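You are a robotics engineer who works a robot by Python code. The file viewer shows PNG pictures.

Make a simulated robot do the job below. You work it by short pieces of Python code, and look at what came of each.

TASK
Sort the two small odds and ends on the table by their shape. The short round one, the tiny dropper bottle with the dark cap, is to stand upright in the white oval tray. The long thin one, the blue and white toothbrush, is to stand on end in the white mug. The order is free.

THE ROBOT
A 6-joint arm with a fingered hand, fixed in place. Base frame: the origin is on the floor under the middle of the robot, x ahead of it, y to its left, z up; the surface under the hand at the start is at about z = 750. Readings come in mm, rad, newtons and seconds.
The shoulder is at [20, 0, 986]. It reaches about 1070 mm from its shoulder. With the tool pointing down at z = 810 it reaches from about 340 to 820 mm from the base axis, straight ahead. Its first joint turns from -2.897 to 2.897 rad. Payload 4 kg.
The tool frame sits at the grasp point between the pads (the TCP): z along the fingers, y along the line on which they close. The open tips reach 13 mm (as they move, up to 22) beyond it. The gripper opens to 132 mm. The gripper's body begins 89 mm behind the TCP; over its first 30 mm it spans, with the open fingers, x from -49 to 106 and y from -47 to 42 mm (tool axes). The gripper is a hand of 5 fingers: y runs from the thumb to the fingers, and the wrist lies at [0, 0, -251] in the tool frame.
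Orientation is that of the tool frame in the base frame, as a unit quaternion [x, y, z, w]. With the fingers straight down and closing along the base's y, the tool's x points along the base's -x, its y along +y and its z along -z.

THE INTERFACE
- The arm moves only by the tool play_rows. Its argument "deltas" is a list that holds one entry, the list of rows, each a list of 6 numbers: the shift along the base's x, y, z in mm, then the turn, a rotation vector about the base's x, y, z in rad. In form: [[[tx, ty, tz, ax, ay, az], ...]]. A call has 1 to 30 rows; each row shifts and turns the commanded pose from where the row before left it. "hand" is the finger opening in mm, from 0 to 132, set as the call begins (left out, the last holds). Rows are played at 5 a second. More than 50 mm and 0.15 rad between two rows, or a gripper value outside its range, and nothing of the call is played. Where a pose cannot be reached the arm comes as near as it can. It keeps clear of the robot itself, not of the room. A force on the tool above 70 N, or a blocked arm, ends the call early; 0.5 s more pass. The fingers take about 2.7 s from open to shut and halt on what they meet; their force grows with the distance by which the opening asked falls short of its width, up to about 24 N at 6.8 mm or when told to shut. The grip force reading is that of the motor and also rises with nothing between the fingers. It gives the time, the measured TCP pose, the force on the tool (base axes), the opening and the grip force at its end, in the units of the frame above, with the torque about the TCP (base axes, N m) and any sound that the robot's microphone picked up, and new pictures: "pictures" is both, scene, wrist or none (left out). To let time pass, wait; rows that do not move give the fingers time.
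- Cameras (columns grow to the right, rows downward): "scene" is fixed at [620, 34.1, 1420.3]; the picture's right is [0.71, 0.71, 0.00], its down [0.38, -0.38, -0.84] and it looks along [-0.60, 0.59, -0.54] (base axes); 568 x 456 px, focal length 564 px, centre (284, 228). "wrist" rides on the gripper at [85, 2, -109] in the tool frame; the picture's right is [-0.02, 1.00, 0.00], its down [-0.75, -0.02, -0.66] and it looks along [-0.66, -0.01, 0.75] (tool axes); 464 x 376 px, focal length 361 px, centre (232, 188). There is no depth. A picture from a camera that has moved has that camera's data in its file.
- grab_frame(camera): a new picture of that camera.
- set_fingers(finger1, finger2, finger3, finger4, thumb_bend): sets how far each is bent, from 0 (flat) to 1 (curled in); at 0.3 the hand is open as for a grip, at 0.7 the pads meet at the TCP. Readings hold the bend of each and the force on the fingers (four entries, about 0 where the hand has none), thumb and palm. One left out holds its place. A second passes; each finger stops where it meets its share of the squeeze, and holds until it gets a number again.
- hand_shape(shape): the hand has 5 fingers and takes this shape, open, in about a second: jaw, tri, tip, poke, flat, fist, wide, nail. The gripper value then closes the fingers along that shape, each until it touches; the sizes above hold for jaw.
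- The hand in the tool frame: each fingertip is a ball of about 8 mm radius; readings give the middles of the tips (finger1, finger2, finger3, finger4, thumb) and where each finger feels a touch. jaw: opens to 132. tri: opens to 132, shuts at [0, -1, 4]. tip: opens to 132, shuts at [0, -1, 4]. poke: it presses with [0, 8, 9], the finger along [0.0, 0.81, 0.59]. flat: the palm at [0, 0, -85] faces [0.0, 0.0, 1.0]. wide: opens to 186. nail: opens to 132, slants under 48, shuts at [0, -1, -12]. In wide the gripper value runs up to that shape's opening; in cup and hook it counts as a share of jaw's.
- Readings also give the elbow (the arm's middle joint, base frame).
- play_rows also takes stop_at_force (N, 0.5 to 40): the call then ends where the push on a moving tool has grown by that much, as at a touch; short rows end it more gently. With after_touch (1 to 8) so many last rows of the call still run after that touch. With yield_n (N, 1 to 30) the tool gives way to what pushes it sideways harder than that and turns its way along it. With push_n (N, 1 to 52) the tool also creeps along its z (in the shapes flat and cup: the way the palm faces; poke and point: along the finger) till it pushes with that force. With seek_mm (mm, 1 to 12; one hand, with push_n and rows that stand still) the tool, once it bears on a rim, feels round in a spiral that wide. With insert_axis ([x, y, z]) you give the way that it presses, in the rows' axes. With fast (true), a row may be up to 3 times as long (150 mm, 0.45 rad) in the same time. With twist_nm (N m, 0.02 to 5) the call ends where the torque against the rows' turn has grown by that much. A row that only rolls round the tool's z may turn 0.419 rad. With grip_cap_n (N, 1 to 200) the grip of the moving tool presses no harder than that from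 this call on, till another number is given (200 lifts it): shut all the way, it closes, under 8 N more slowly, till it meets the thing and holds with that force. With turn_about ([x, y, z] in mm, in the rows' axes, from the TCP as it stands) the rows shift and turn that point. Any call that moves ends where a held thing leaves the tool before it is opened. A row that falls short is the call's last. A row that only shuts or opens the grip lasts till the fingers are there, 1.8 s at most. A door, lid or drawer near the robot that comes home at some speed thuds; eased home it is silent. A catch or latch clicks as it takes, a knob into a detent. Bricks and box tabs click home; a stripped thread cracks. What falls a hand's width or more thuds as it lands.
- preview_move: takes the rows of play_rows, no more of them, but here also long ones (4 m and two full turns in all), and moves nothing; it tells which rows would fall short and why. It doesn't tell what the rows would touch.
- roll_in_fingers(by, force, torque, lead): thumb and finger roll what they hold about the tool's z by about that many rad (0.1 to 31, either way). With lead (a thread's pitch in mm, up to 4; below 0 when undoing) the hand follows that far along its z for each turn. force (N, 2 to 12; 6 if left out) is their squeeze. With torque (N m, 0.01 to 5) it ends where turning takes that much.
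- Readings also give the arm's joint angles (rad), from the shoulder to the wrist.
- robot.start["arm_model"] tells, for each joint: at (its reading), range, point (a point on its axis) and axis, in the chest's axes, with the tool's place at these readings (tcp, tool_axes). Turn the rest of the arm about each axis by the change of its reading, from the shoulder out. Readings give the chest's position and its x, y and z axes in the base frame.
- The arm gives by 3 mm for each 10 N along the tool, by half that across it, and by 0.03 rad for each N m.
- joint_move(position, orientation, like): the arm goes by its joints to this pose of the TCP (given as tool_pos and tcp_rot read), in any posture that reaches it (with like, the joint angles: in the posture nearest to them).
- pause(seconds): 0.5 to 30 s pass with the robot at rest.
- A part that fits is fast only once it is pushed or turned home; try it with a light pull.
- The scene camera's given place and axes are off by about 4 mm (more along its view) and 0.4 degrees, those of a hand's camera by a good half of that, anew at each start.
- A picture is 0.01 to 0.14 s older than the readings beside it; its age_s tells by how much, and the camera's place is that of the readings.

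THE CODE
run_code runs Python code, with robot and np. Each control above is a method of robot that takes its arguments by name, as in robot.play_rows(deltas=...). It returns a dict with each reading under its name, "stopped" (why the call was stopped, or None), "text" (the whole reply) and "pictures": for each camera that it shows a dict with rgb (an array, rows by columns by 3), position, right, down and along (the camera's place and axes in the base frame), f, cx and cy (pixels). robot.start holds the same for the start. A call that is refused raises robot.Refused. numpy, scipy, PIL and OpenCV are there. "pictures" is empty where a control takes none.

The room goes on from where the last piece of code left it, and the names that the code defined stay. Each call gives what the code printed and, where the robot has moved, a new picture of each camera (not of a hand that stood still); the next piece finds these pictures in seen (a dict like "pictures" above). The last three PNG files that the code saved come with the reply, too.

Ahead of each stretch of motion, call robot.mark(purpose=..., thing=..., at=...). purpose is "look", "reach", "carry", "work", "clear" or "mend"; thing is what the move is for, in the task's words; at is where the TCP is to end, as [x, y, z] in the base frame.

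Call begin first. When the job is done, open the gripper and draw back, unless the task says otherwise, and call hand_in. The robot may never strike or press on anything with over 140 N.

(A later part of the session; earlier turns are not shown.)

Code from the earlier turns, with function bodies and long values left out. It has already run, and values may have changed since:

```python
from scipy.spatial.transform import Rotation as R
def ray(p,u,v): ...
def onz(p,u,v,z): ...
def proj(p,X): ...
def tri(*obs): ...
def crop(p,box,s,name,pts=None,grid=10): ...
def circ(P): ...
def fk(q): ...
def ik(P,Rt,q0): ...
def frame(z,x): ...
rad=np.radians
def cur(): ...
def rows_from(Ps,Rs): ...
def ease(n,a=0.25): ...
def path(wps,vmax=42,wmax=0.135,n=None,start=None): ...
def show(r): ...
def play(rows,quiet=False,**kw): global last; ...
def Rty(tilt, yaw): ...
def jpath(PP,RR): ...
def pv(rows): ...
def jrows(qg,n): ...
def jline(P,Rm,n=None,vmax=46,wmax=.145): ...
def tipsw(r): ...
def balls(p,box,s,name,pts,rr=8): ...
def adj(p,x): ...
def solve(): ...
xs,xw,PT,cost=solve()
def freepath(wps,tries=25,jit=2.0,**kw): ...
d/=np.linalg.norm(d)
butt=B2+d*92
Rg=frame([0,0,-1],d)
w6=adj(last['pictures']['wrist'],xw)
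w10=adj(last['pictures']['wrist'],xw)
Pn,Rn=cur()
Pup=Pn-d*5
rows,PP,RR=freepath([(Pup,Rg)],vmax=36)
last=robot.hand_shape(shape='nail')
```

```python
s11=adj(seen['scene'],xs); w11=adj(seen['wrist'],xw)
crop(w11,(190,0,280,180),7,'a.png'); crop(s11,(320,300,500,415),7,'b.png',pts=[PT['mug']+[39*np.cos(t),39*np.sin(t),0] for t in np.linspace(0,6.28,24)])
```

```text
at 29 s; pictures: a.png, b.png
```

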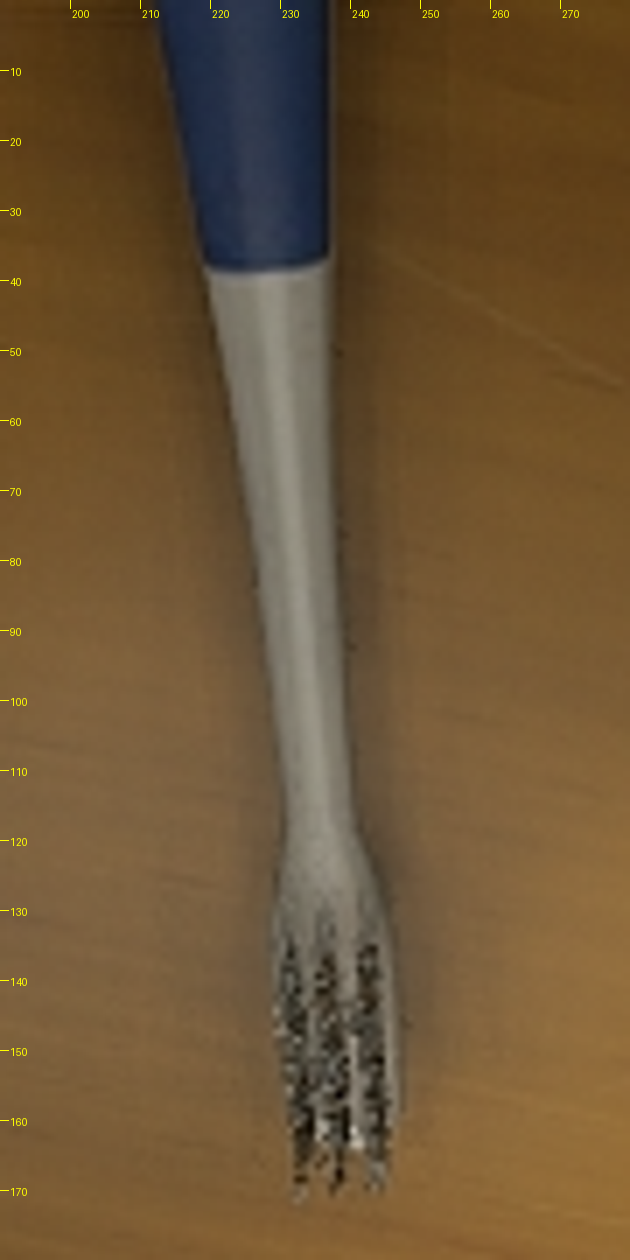

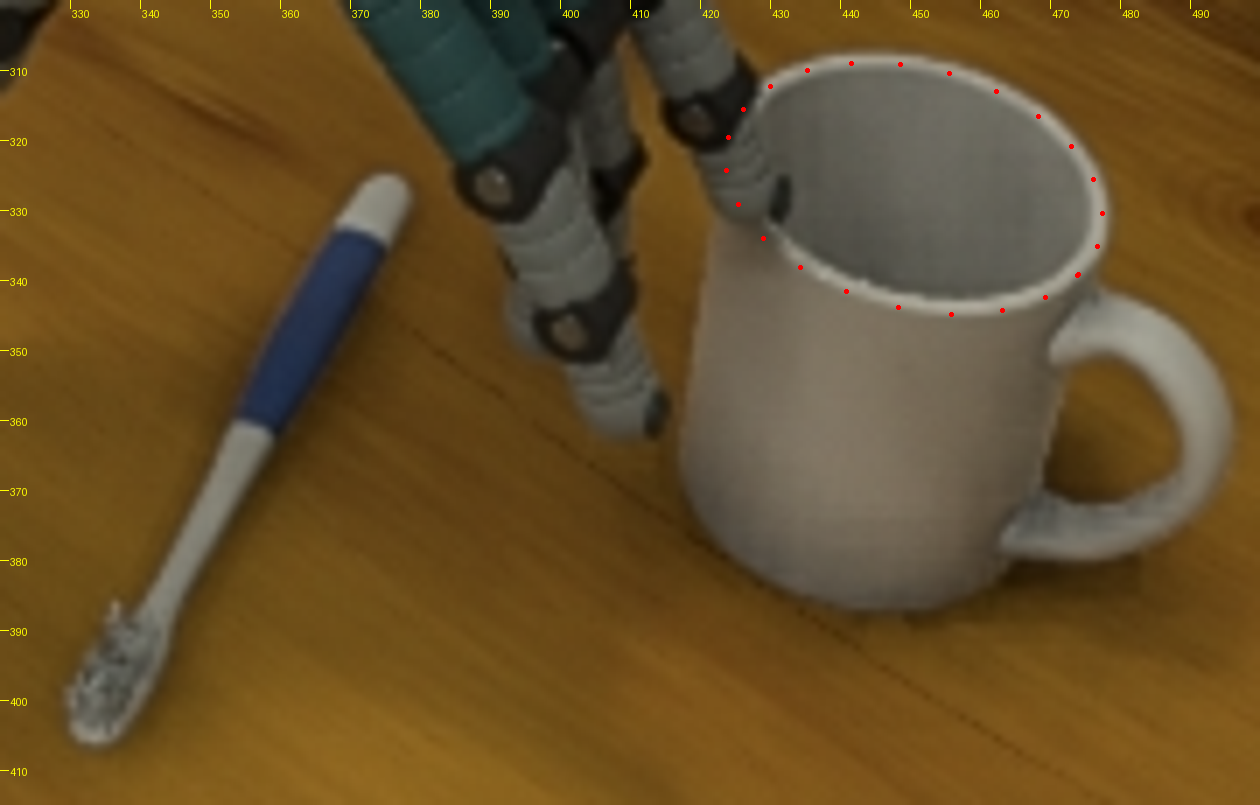

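```python
print('blue2',tri((s11,356.3,360.8),(w11,228,38.5)))
print('head',tri((s11,332.8,405.8),(w11,239.5,163.5)))
H=onz(w11,239.5,163.5,752.5); B2=onz(w11,228,38.5,758.5); T=onz(w11,224.7,0,758); Bs=onz(s11,375.8,325.3,757)
print(H,B2,T,Bs)
d=B2-H; d[2]=0; d/=np.linalg.norm(d); d2=Bs-H; d2[2]=0; print(d,d2/np.linalg.norm(d2),np.linalg.norm(d2))
butt=B2+d*92; Rg=frame([0,0,-1],d); M=np.array([346,649.5,842.5])
for s in (110,116,120,124,128):
    G=butt-d*s; m=Rg.T@(M-G); print(s,G.round(1),m.round(1),'gap',round(np.hypot(m[0]-36,m[1]-94)-40-9,1), 'gap at y103',round(np.hypot(m[0]-36,m[1]-103)-40-9,1))
```

```text
blue2 (array([244.5, 562.5, 758.8]), [0.4, 0.4])
head (array([272.7, 473.6, 751.7]), [0.3, 0.3])
[272.81203843 474.3305558  752.5       ] [244.83472739 562.56162138 758.5       ] [238.94755767 581.30969808 758.        ] [214.40811634 651.84046377 757.        ]
[-0.30225964  0.95322563  0.        ] [-0.31253597  0.94990592  0.        ] 186.8710398694242
110 [250.3 545.4 758.5] [ 70.3 122.7 -84. ] gap -4.3 gap at y103 -9.4
116 [252.1 539.7 758.5] [ 76.3 122.7 -84. ] gap 0.5 gap at y103 -4.1
120 [253.3 535.9 758.5] [ 80.3 122.7 -84. ] gap 3.8 gap at y103 -0.5
124 [254.5 532.1 758.5] [ 84.3 122.7 -84. ] gap 7.2 gap at y103 3.2
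128 [255.7 528.2 758.5] [ 88.3 122.7 -84. ] gap 10.7 gap at y103 6.9
at 29 s; pictures: none, as the robot has not moved
```

```python
sG=123; G=butt-d*sG
Rg2=R.from_rotvec([0,0,-rad(2)]).as_matrix()@Rg
Gt=G+Rg2[:,1]*0.5
Pa=np.array([Gt[0],Gt[1],773.])
rows,PP,RR=freepath([(np.array([Gt[0]-.3,Gt[1]+1,846.]),Rg2),(Pa,Rg2)],vmax=9,jit=.5); print(np.round(PP))
robot.mark(purpose='reach',thing='blue and white toothbrush',at=[Gt[0],Gt[1],755])
play(rows,hand=18,stop_at_force=3,pictures='both')
w12=adj(last['pictures']['wrist'],xw)
crop(w12,(150,0,330,290),4,'a.png',pts=[butt-d*s+[0,0,-2] for s in range(52,190,20)])
crop(adj(last['pictures']['scene'],xs),(320,300,500,415),7,'b.png')
```

```text
try 0 13 rows
[[251. 546. 860.]
 [251. 544. 858.]
 [253. 540. 854.]
 [254. 535. 849.]
 [254. 534. 842.]
 [255. 534. 834.]
 [255. 534. 826.]
 [255. 533. 818.]
 [255. 533. 809.]
 [255. 533. 800.]
 [255. 533. 791.]
 [255. 533. 782.]
 [255. 533. 776.]
 [255. 533. 773.]]
stopped None
clock 33.8
tool_pos [255.5, 532.6, 774.5]
tcp_rot [0.606, 0.796, 0.001, -0.001]
contact_force [-0.4, 0.3, -0.2]
width 18.5
gripper_force 0.0
finger forces [0.0, 0.0, 0.0, 0.0, 0.0, 0.0]
fingertips [[35.1, 98.5, -8.9], [12.1, 17.3, -11.2], [-11.9, 16.7, -11.1], [-35.4, 98.4, -8.8], [0.7, -19.1, -13.5]]
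joint angles [-1.154, 0.75, 0.0, 1.761, -0.002, 0.627, 0.887]
+ joints allow a turn about the tool's z of [2.094, -3.84]
at 34 s; pictures: scene, wrist, a.png, b.png
```

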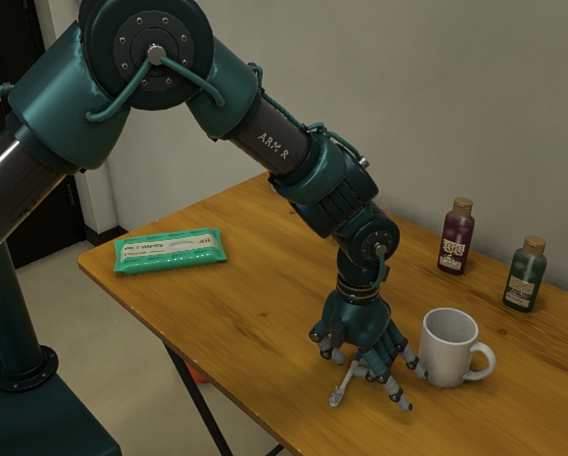

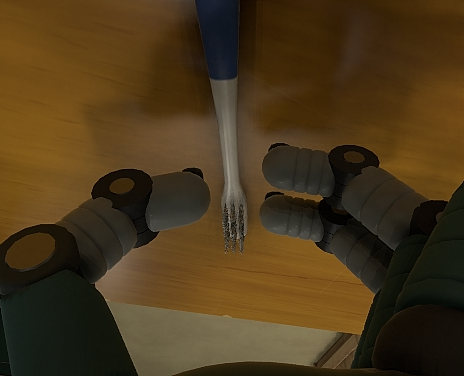

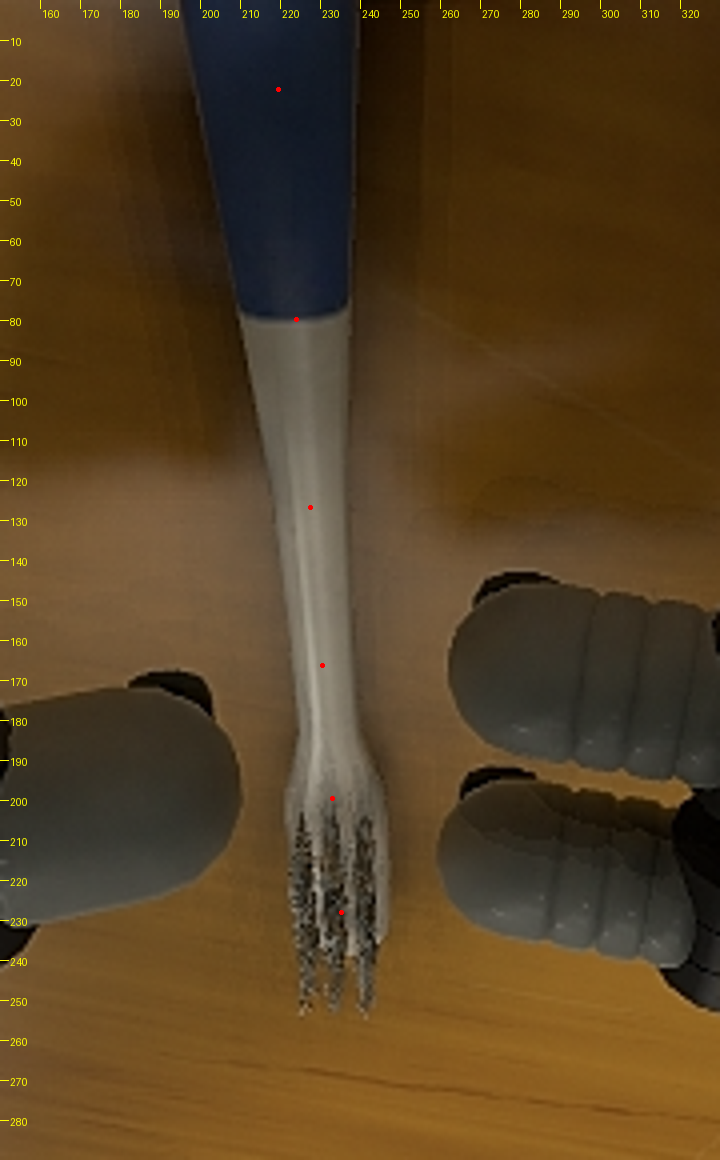

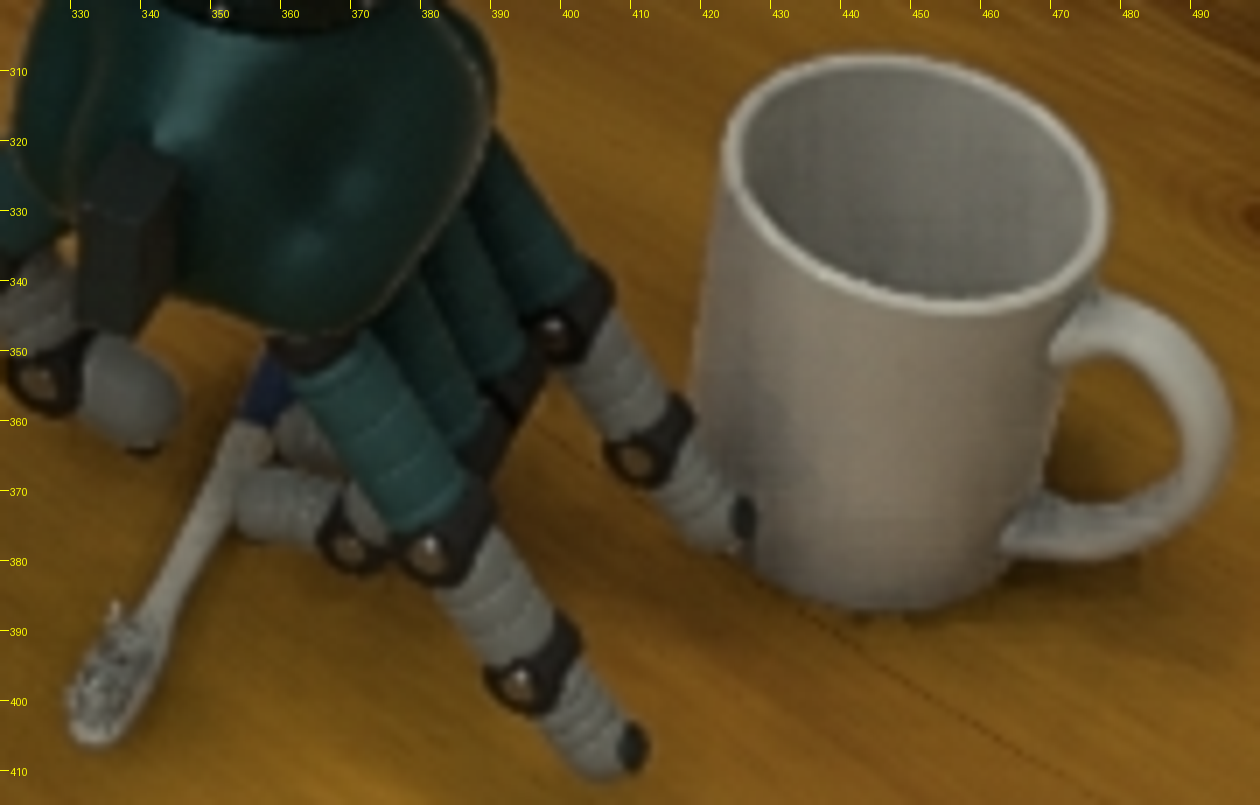

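```python
Pn,Rn=cur(); c=Gt-Pn
rows=[[c[0]/3,c[1]/3,-5,0,0,0]]*3+[[0,0,-3,0,0,0]]+[[0,0,-2,0,0,0]]*7
t_=pv(rows); print(t_)
if t_.startswith('every'):
    play(rows,stop_at_force=3,pictures='both'); print(last.get('touch'))
    w12=adj(last['pictures']['wrist'],xw)
    crop(w12,(150,0,330,310),4,'a.png',pts=[butt-d*s+[0,0,-2] for s in range(52,190,20)])
    crop(adj(last['pictures']['scene'],xs),(320,320,500,435),7,'b.png')
```

```text
every row is in reach
stopped stopped in row 11: the force on the tool changed by as much as was asked; the commanded pose now lies on the row's line, as far along as the tool got
clock 36.5
tool_pos [255.3, 535.7, 748.5]
tcp_rot [0.606, 0.796, 0.002, 0.001]
contact_force [0.2, 0.2, 0.6]
width 18.6
gripper_force 0.0
finger forces [0.1, 0.0, 0.0, 0.9, 0.0, 0.1]
fingertips [[34.5, 103.6, -13.7], [12.1, 17.3, -11.2], [-11.9, 16.7, -11.1], [-35.4, 98.4, -8.8], [0.7, -19.1, -13.5]]
joint angles [-1.159, 0.794, 0.0, 1.766, 0.003, 0.578, 0.888]
+ touch [None, None, None, [-35.2, 98.9, -2.4], None]
+ joints allow a turn about the tool's z of [2.094, -3.84]
+ stopped in row 11 the force on the tool changed by as much as was asked; the commanded pose now lies on the row's line, as far along as the tool got
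[None, None, None, [-35.2, 98.9, -2.4], None]
at 36 s; pictures: scene, wrist, a.png, b.png
```

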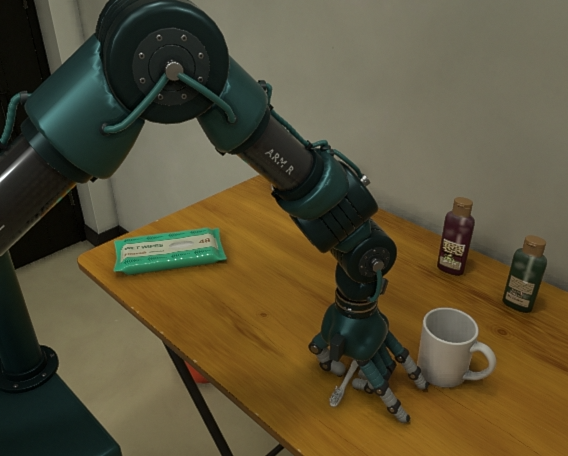

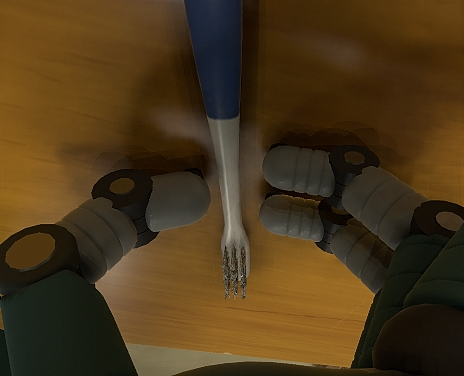

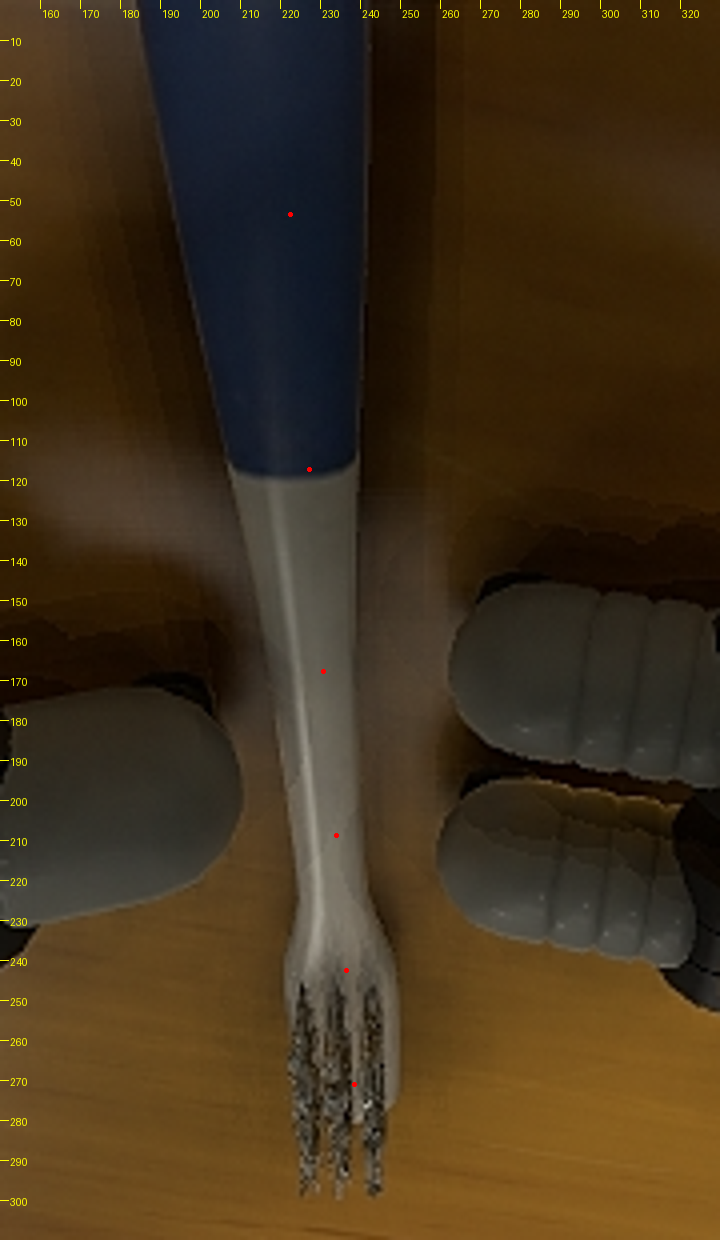

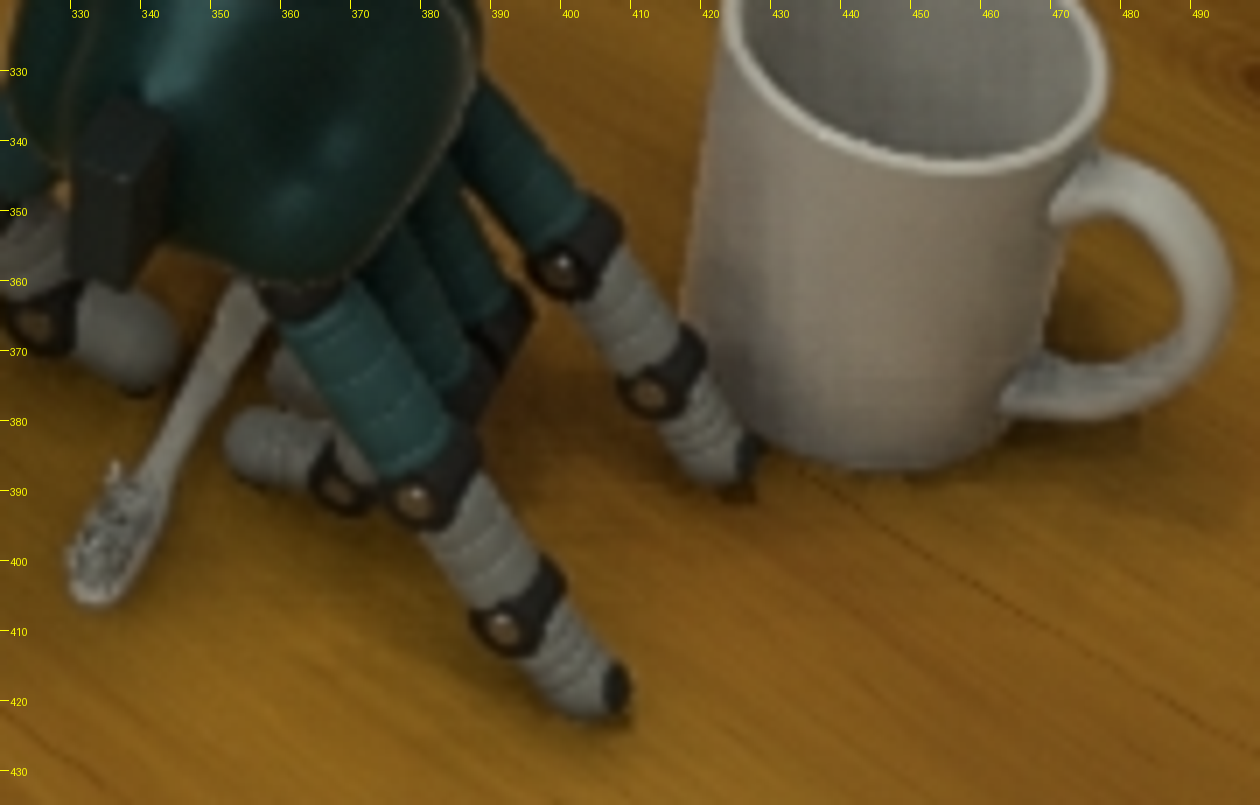

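```python
play([[0]*6]*4,push_n=3); print(last.get('touch'))
```

```text
stopped None
clock 37.6
tool_pos [254.0, 533.4, 746.1]
tcp_rot [0.606, 0.796, 0.001, -0.001]
contact_force [0.9, 1.5, 4.3]
width 18.3
gripper_force 0.0
finger forces [0.0, 1.4, 1.5, 0.1, 0.7, 0.0]
fingertips [[34.5, 103.6, -13.7], [12.1, 17.3, -11.2], [-11.9, 16.7, -11.1], [-35.1, 103.5, -12.2], [0.7, -19.1, -13.5]]
joint angles [-1.157, 0.794, 0.0, 1.768, -0.002, 0.576, 0.89]
+ mean force [0.38, -0.25, 1.98]
+ touch [None, [11.2, 15.8, -3.5], [-11.7, 16.0, -2.9], None, [0.0, -19.0, -3.5]]
+ joints allow a turn about the tool's z of [2.094, -3.84]
[None, [11.2, 15.8, -3.5], [-11.7, 16.0, -2.9], None, [0.0, -19.0, -3.5]]
at 38 s; pictures: scene, wrist
```

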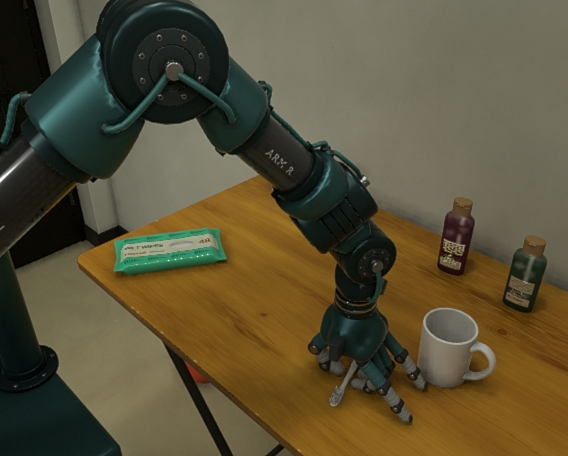

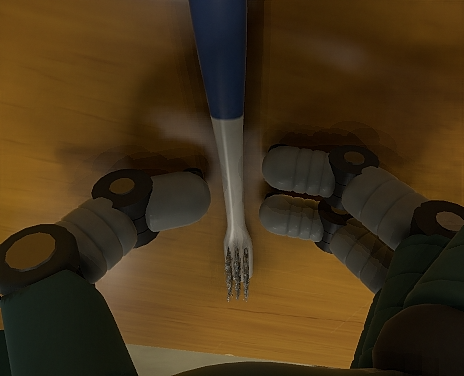

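```python
play([[0]*6]*6,hand=0,grip_cap_n=5,push_n=3,pictures='both'); print(last.get('touch'))
w12=adj(last['pictures']['wrist'],xw)
crop(w12,(150,0,330,310),4,'a.png')
```

```text
stopped None
clock 39.4
tool_pos [254.5, 533.1, 747.8]
tcp_rot [0.607, 0.794, 0.005, 0.001]
contact_force [1.4, 0.4, 3.9]
width 2.5
gripper_force 5.3
finger forces [2.0, 1.5, 1.6, 2.0, 3.6, 0.0]
fingertips [[34.6, 95.8, -8.7], [11.3, 8.3, -11.6], [-12.5, 6.1, -11.3], [-34.0, 97.2, -8.4], [0.3, -12.9, -12.1]]
joint angles [-1.161, 0.792, 0.0, 1.77, 0.007, 0.571, 0.888]
+ mean force [0.18, 0.14, 3.29]
+ touch [[35.0, 96.4, -1.0], [11.5, 2.6, -8.5], [-13.0, 1.9, -5.7], [-34.9, 98.3, -0.7], [1.3, -6.3, -7.0]]
+ joints allow a turn about the tool's z of [2.094, -3.84]
[[35.0, 96.4, -1.0], [11.5, 2.6, -8.5], [-13.0, 1.9, -5.7], [-34.9, 98.3, -0.7], [1.3, -6.3, -7.0]]
at 39 s; pictures: scene, wrist, a.png
```

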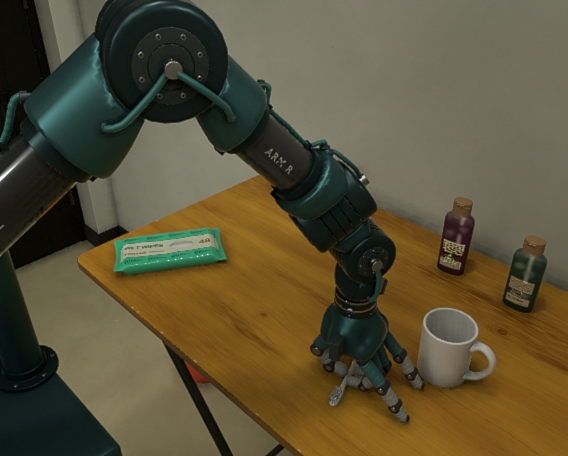

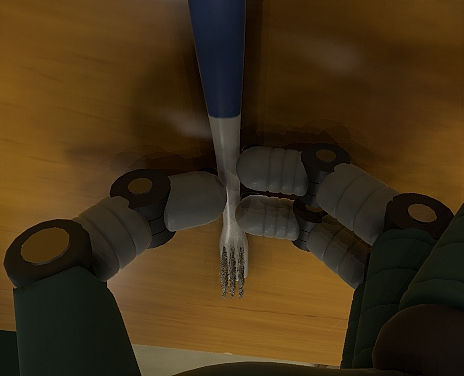

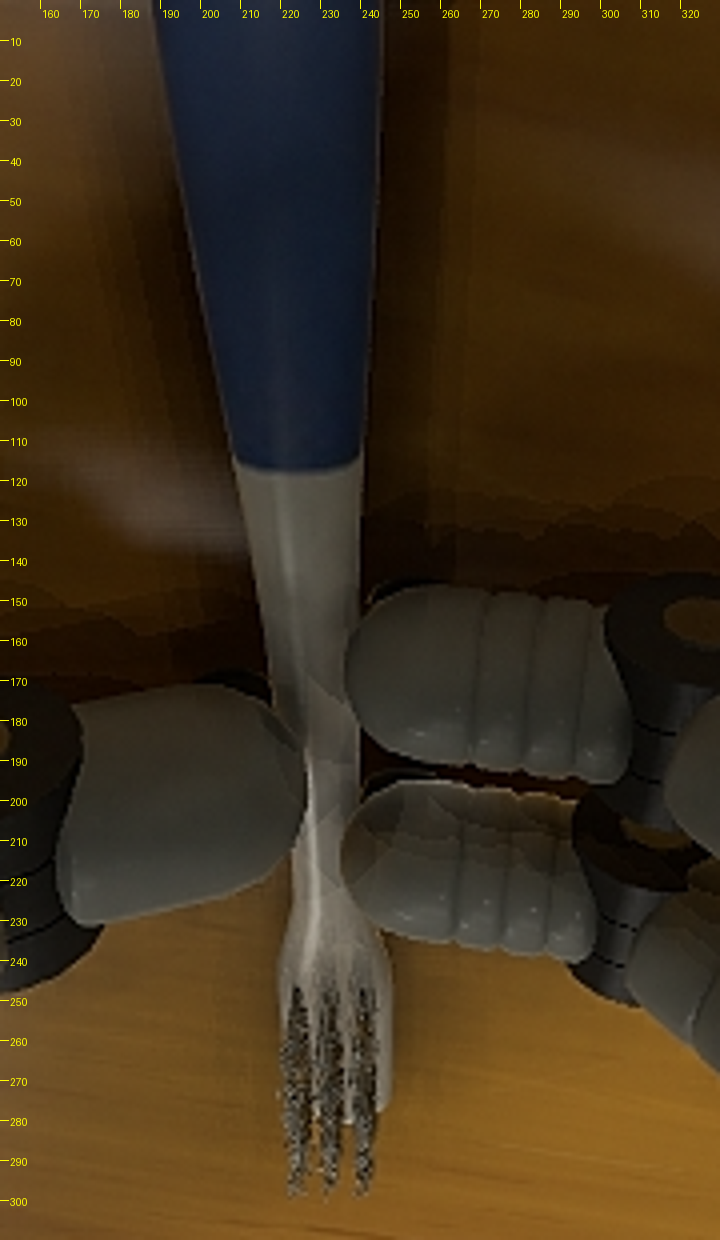

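```python
play([[0]*6]*4,push_n=8,pictures='wrist'); print(last.get('touch'))
w12=adj(last['pictures']['wrist'],xw)
crop(w12,(180,120,290,260),8,'a.png')
```

```text
stopped None
clock 40.4
tool_pos [255.1, 534.4, 747.5]
tcp_rot [0.607, 0.794, 0.01, 0.005]
contact_force [2.1, -1.1, 7.9]
width 2.5
gripper_force 5.0
finger forces [3.5, 1.8, 1.8, 3.3, 3.8, 0.0]
fingertips [[35.5, 95.8, -5.6], [11.3, 8.3, -11.6], [-12.5, 6.1, -11.3], [-34.6, 96.1, -7.3], [0.3, -12.9, -12.1]]
joint angles [-1.164, 0.791, 0.0, 1.773, 0.016, 0.56, 0.892]
+ mean force [2.2, -0.34, 6.1]
+ touch [[35.6, 95.9, -0.2], [12.2, 1.9, -8.6], [-13.7, 1.2, -6.1], [-35.4, 96.0, -1.2], [1.6, -5.4, -7.8]]
+ joints allow a turn about the tool's z of [2.094, -3.84]
[[35.6, 95.9, -0.2], [12.2, 1.9, -8.6], [-13.7, 1.2, -6.1], [-35.4, 96.0, -1.2], [1.6, -5.4, -7.8]]
at 40 s; pictures: scene, wrist, a.png
```

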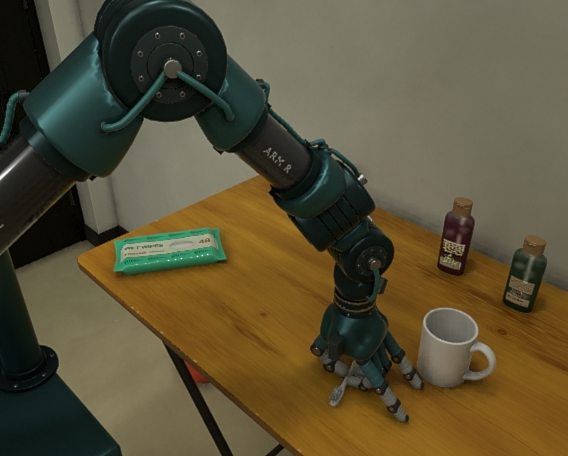

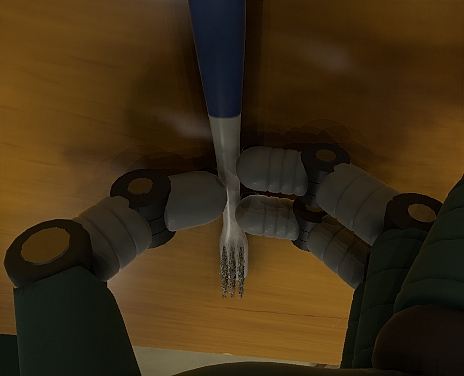

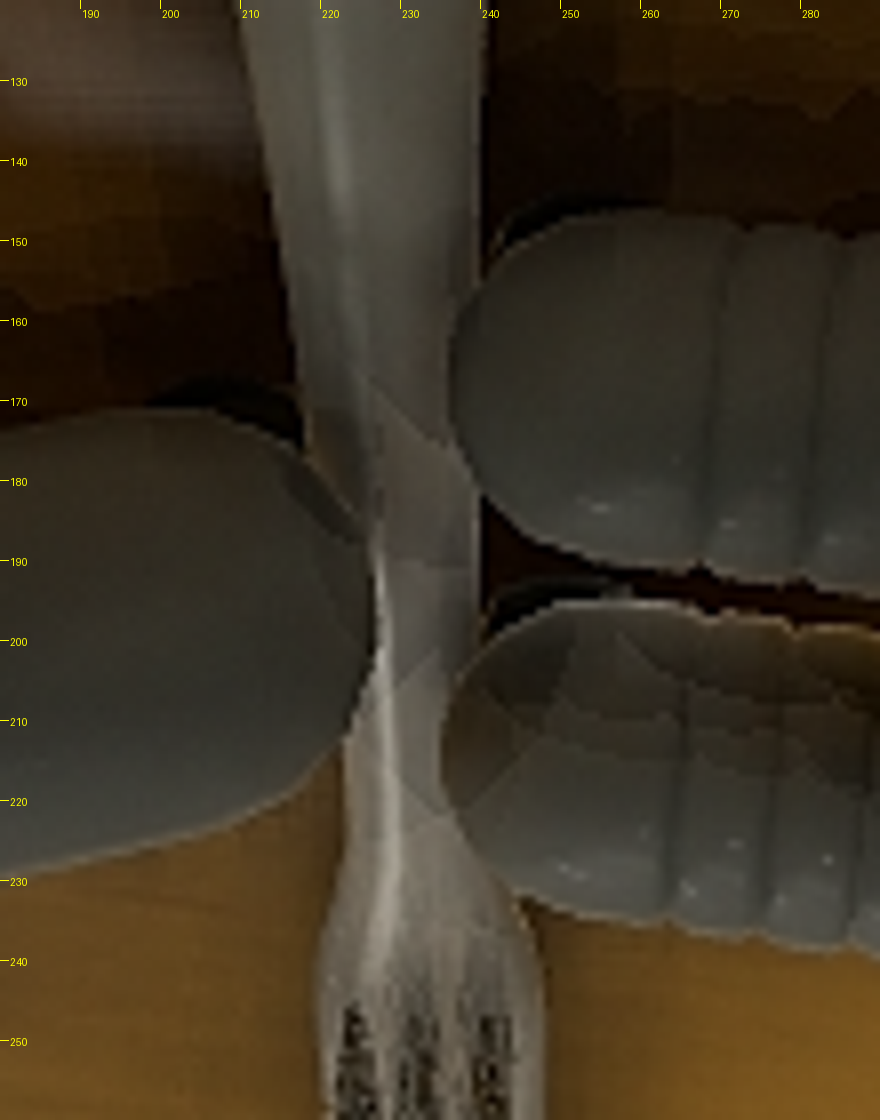

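```python
robot.mark(purpose='carry',thing='blue and white toothbrush',at=[360,655,875])
play([[0,0,5,0,0,0],[0,0,8,0,0,0],[0,0,8,0,0,0],[0,0,6,0,0,0]],pictures='both'); print(last.get('touch'))
w13=adj(last['pictures']['wrist'],xw)
crop(w13,(150,0,330,310),4,'a.png')
crop(adj(last['pictures']['scene'],xs),(315,310,425,420),9,'b.png')
```

```text
stopped None
clock 41.6
tool_pos [253.9, 533.1, 770.7]
tcp_rot [0.604, 0.797, 0.001, -0.001]
contact_force [-0.2, -0.8, -0.5]
width 2.3
gripper_force 5.4
finger forces [0.0, 1.6, 1.6, 0.0, 4.2, 0.1]
fingertips [[34.9, 92.3, -3.4], [11.3, 8.3, -11.6], [-12.5, 6.1, -11.3], [-34.4, 92.5, -4.1], [0.3, -12.9, -12.1]]
joint angles [-1.157, 0.754, 0.0, 1.766, -0.002, 0.618, 0.885]
+ touch [None, [12.0, 1.7, -7.8], [-13.0, 0.7, -6.2], None, [3.1, -6.1, -5.9]]
+ joints allow a turn about the tool's z of [2.094, -3.84]
[None, [12.0, 1.7, -7.8], [-13.0, 0.7, -6.2], None, [3.1, -6.1, -5.9]]
at 42 s; pictures: scene, wrist, a.png, b.png
```

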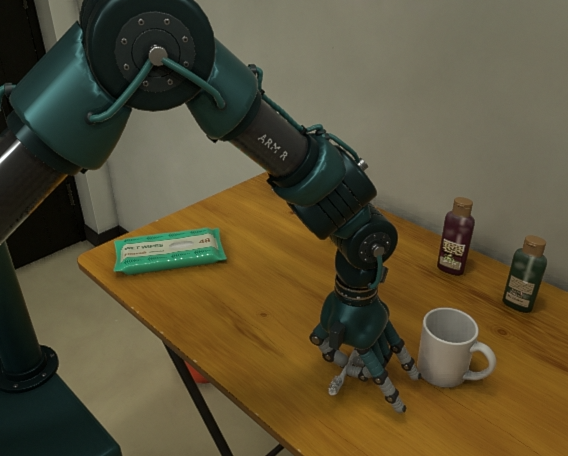

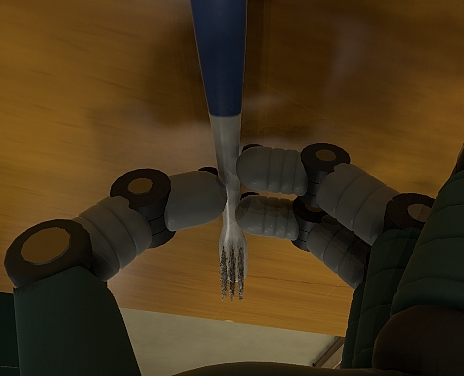

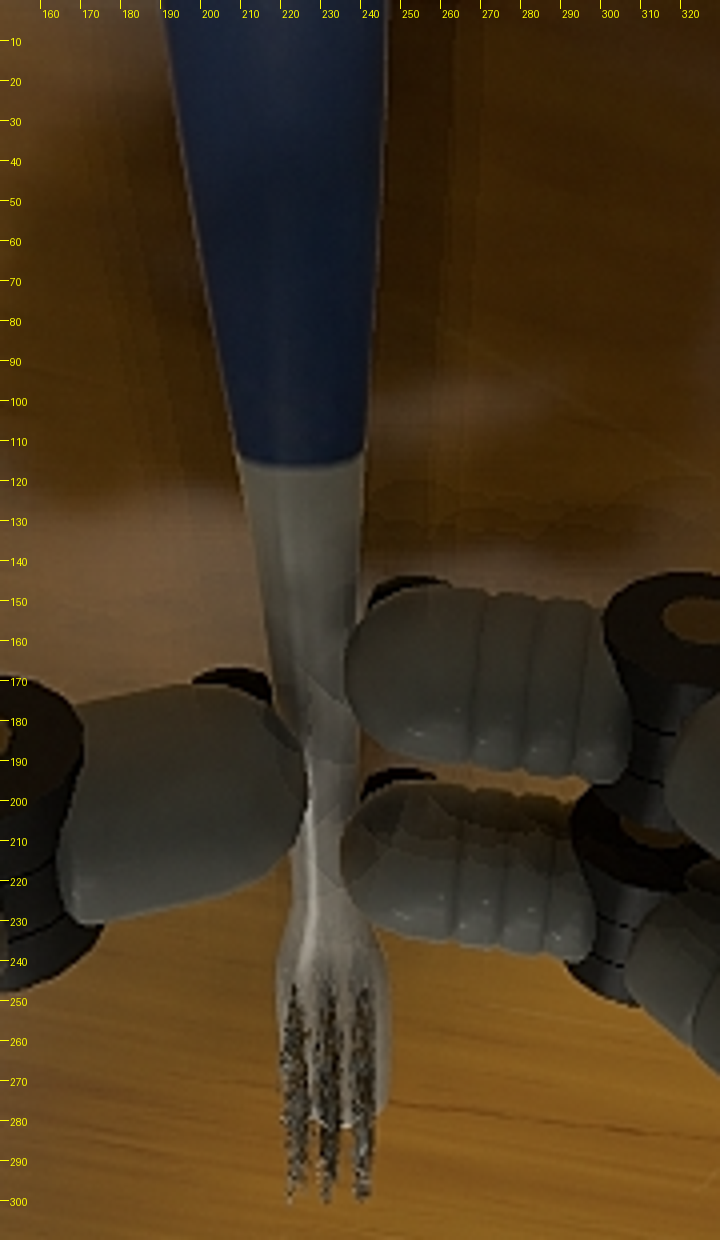

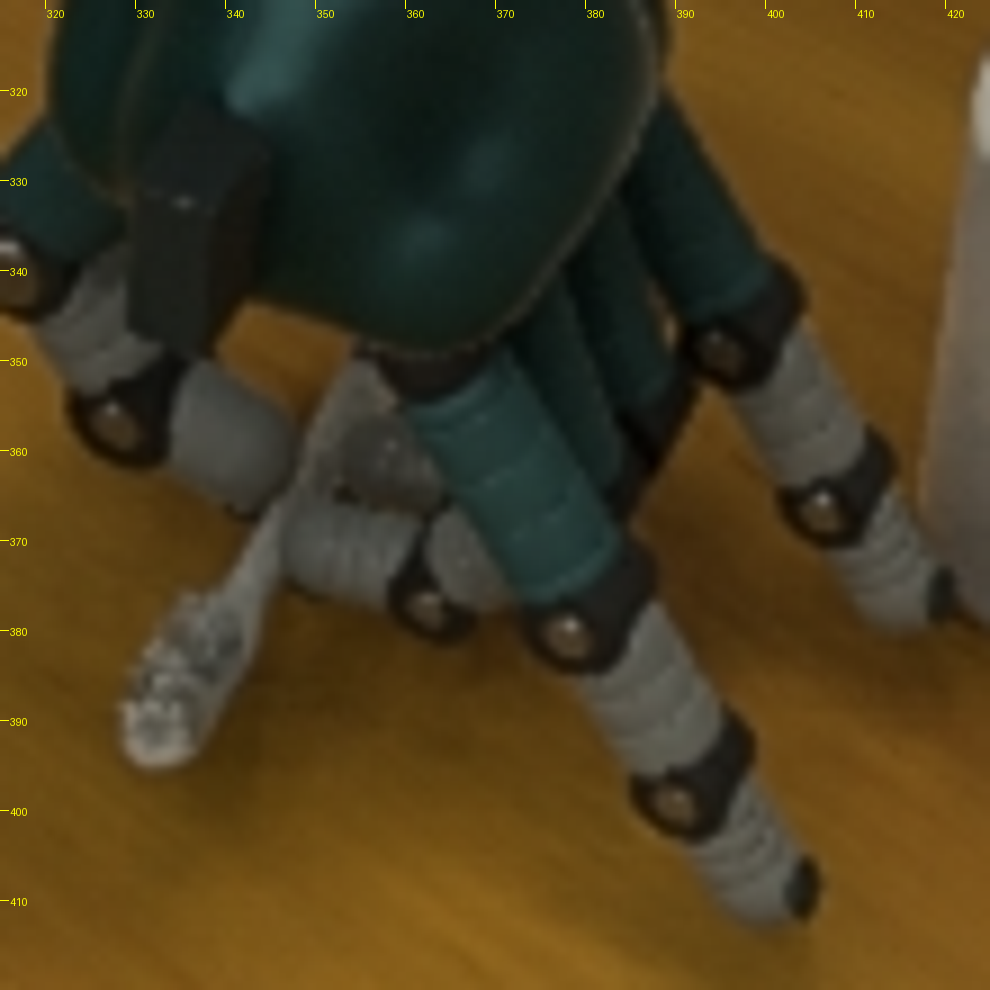

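```python
Pn,Rn=cur()
def intool(p,u,v,zt,P,Rm):
    o,dd=ray(p,u,v); o=Rm.T@(o-P); dd=Rm.T@dd; return o+dd*(zt-o[2])/dd[2]
A=[intool(w13,u,v,z,Pn,Rn) for u,v,z in [(218.7,0,-7),(225.4,116,-10),(228.5,165,-7),(233.5,281,-6)]]; print(np.round(A,1))
butt_t=np.array([A[1][0]+92,-3.5,-5.5]); print('butt in tool',butt_t)
az=rad(15); phi=rad(21.5); u_=np.array([np.cos(az),np.sin(az),0])
Rp=frame(u_*np.cos(phi)+[0,0,-np.sin(phi)],[0,0,-1])
Bxy=M-u_*5
Ptop=np.array([Bxy[0],Bxy[1],858])-Rp@butt_t; Pend=np.array([Bxy[0],Bxy[1],757])-Rp@butt_t; print(Ptop,Pend)
qa,_=ik(Pn,Rn,last['joint angles']); qb,e=ik(Ptop,Rp,qa); print(qa.round(2),qb.round(2),e)
def carry(n,lead=.16):
    u=ease(n,.22); PP=[];RR=[]
    for s in u:
        a=np.clip((s-lead)/(1-lead),0,1); a=a*a*(3-2*a)*.5+a*a*.5*(2-a)
        _,Rm,_=fk(qa+(qb-qa)*a)
        h=1-(1-s)**1.7
        P=Pn+(Ptop-Pn)*np.array([a**1.4,a,h]); PP.append(P); RR.append(Rm)
    RR[0]=Rn; RR[-1]=Rp
    return rows_from(PP,RR),PP,RR
rows,PP,RR=carry(26)
A=np.array(rows); print(np.linalg.norm(A[:,:3],axis=1).round(0),np.linalg.norm(A[:,3:],axis=1).round(2))
def dm(X): # distance to the mug as a solid cylinder
    r=np.hypot(*(X[:2]-M[:2]))-40; h=X[2]-M[2]; return round(np.hypot(max(r,0),max(h,0)))
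q=qa
for P,Rm in zip(PP,RR):
    q,e=ik(P,Rm,q); b=P+Rm@butt_t; f1=P+Rm@[35,93,-4]; cam=P+Rm@[100,0,-100]
    print(P.round(0),'butt',b.round(0),dm(b),'f1',dm(f1)-9,'cam',dm(cam),q.round(2))
print(pv(rows))
```

```text
[[ 62.6  -3.8  -7. ]
 [ 30.8  -3.  -10. ]
 [  9.7  -2.7  -7. ]
 [-61.6  -2.1  -6. ]]
butt in tool [122.8463065  -3.5        -5.5      ]
[388.69662271 664.56399221 970.28260498] [388.69662271 664.56399221 869.28260498]
[-1.16  0.76  0.    1.77 -0.    0.62  0.88] [-1.46  0.84  0.    1.52  1.05  0.01 -0.85] 1.6885419722111764e-13
[ 3.  6.  9. 11. 13. 14. 14. 13. 13. 14. 14. 15. 16. 16. 17. 17. 17. 17.
 16. 15. 14. 11.  8.  5.  3.  1.] [0.   0.   0.   0.   0.   0.   0.02 0.05 0.07 0.09 0.11 0.12 0.13 0.14
 0.15 0.15 0.15 0.15 0.14 0.13 0.12 0.1  0.07 0.04 0.03 0.01]
[254. 533. 771.] butt [217. 650. 777.] 89 f1 10 cam 86 [-1.16  0.76  0.    1.77 -0.    0.62  0.88]
[254. 533. 774.] butt [217. 650. 780.] 89 f1 10 cam 87 [-1.16  0.75  0.    1.77 -0.    0.62  0.88]
[254. 533. 780.] butt [217. 650. 786.] 89 f1 10 cam 89 [-1.16  0.74  0.    1.76 -0.    0.63  0.88]
[254. 533. 788.] butt [217. 650. 794.] 89 f1 10 cam 93 [-1.16  0.73  0.    1.76 -0.    0.65  0.88]
[254. 533. 799.] butt [217. 650. 805.] 89 f1 10 cam 99 [-1.16  0.71  0.    1.76 -0.    0.67  0.88]
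[254. 533. 813.] butt [217. 650. 818.] 89 f1 10 cam 107 [-1.16  0.69  0.    1.75 -0.    0.7   0.88]
[254. 533. 827.] butt [217. 650. 832.] 89 f1 10 cam 117 [-1.16  0.67  0.    1.74 -0.    0.73  0.88]
[254. 535. 840.] butt [215. 651. 846.] 91 f1 7 cam 129 [-1.16  0.65  0.    1.74  0.01  0.74  0.86]
[255. 538. 853.] butt [212. 653. 858.] 95 f1 12 cam 142 [-1.18  0.63  0.    1.73  0.04  0.75  0.82]
[258. 543. 865.] butt [208. 656. 870.] 102 f1 26 cam 155 [-1.2   0.61  0.    1.73  0.09  0.74  0.75]
[261. 549. 877.] butt [204. 658. 880.] 109 f1 42 cam 167 [-1.22  0.6   0.    1.73  0.15  0.72  0.67]
[266. 557. 888.] butt [200. 660. 887.] 115 f1 58 cam 178 [-1.25  0.58  0.    1.72  0.22  0.7   0.57]
[272. 565. 899.] butt [198. 662. 892.] 120 f1 73 cam 186 [-1.28  0.58  0.    1.72  0.3   0.66  0.45]
[280. 574. 909.] butt [197. 663. 895.] 121 f1 86 cam 191 [-1.32  0.58  0.    1.71  0.38  0.62  0.33]
[289. 583. 918.] butt [199. 664. 894.] 119 f1 97 cam 192 [-1.35  0.59  0.    1.7   0.46  0.57  0.19]
[299. 593. 927.] butt [205. 663. 891.] 113 f1 106 cam 190 [-1.37  0.6   0.    1.69  0.55  0.51  0.06]
[310. 603. 935.] butt [214. 662. 886.] 103 f1 112 cam 183 [-1.4   0.62  0.    1.68  0.63  0.45 -0.07]
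[322. 613. 942.] butt [226. 661. 880.] 89 f1 116 cam 173 [-1.42  0.64  0.    1.66  0.7   0.38 -0.21]
[333. 623. 949.] butt [242. 659. 874.] 72 f1 118 cam 160 [-1.44  0.67  0.    1.65  0.78  0.31 -0.33]
[345. 632. 955.] butt [260. 656. 869.] 53 f1 118 cam 145 [-1.45  0.7   0.    1.63  0.84  0.25 -0.45]
[356. 641. 960.] butt [280. 654. 865.] 35 f1 116 cam 130 [-1.45  0.73  0.    1.6   0.9   0.18 -0.56]
[367. 649. 964.] butt [299. 652. 862.] 21 f1 113 cam 115 [-1.46  0.77  0.    1.58  0.95  0.13 -0.65]
[375. 655. 967.] butt [315. 651. 860.] 18 f1 110 cam 103 [-1.46  0.79  0.    1.56  0.99  0.08 -0.73]
[381. 659. 969.] butt [327. 650. 859.] 17 f1 108 cam 95 [-1.46  0.82  0.    1.54  1.01  0.05 -0.78]
[385. 662. 970.] butt [334. 649. 859.] 16 f1 107 cam 89 [-1.46  0.83  0.    1.53  1.03  0.03 -0.82]
[388. 664. 970.] butt [339. 648. 858.] 16 f1 106 cam 86 [-1.46  0.84  0.    1.52  1.04  0.02 -0.84]
[389. 665. 970.] butt [341. 648. 858.] 16 f1 105 cam 84 [-1.46  0.84  0.    1.52  1.05  0.01 -0.85]
every row is in reach
at 42 s; pictures: scene, wrist
```

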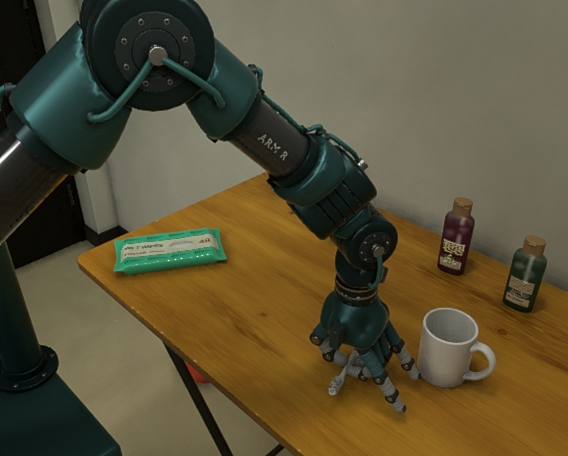

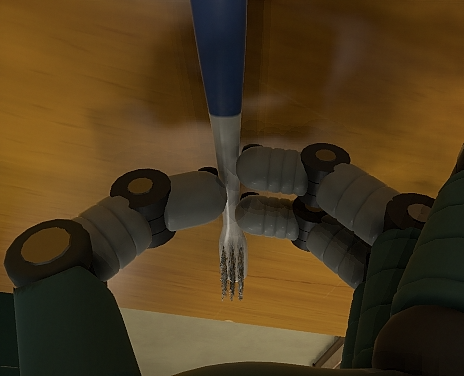

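```python
for n,lead in ((29,.2),(30,.2),(29,.19),(30,.21)):
    rows,PP,RR=carry(n,lead); A=np.array(rows); mx=np.linalg.norm(A[:,3:],axis=1).max(); t_=pv(rows)
    print(n,mx,t_,min(dm(P+Rm@[35,93,-4])-9 for P,Rm in zip(PP,RR)))
    if mx<.149 and t_.startswith('every'): break
else: raise Exception
robot.mark(purpose='carry',thing='blue and white toothbrush',at=Pend.tolist())
play(rows,pictures='both'); print(last.get('touch'))
Pn,Rn=cur()
w14=adj(last['pictures']['wrist'],xw); s14=adj(last['pictures']['scene'],xs)
crop(w14,(150,0,330,310),4,'a.png')
crop(s14,(400,180,540,400),5,'b.png',pts=[Pn+Rn@butt_t,Pn+Rn@[31,-3,-8],Pn+Rn@[-62,-2,-6],M])
```

```text
29 0.14359047720904974 every row is in reach 10
stopped None
clock 47.7
tool_pos [387.8, 664.7, 971.6]
tcp_rot [-0.108, 0.82, 0.073, 0.558]
contact_force [-0.6, 0.6, 0.0]
width 2.2
gripper_force 4.7
finger forces [0.1, 1.9, 1.6, 0.1, 4.2, 0.0]
fingertips [[34.9, 92.3, -3.4], [11.3, 8.3, -11.6], [-12.5, 6.1, -11.3], [-34.7, 92.8, -2.5], [0.3, -12.9, -12.1]]
joint angles [-1.457, 0.84, 0.0, 1.524, 1.045, 0.012, -0.848]
+ touch [None, [11.6, 2.2, -7.1], [-12.4, 0.8, -6.0], None, [3.5, -6.0, -6.1]]
+ joints allow a turn about the tool's z of [3.84, -2.094]
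[None, [11.6, 2.2, -7.1], [-12.4, 0.8, -6.0], None, [3.5, -6.0, -6.1]]
at 48 s; pictures: scene, wrist, a.png, b.png
```

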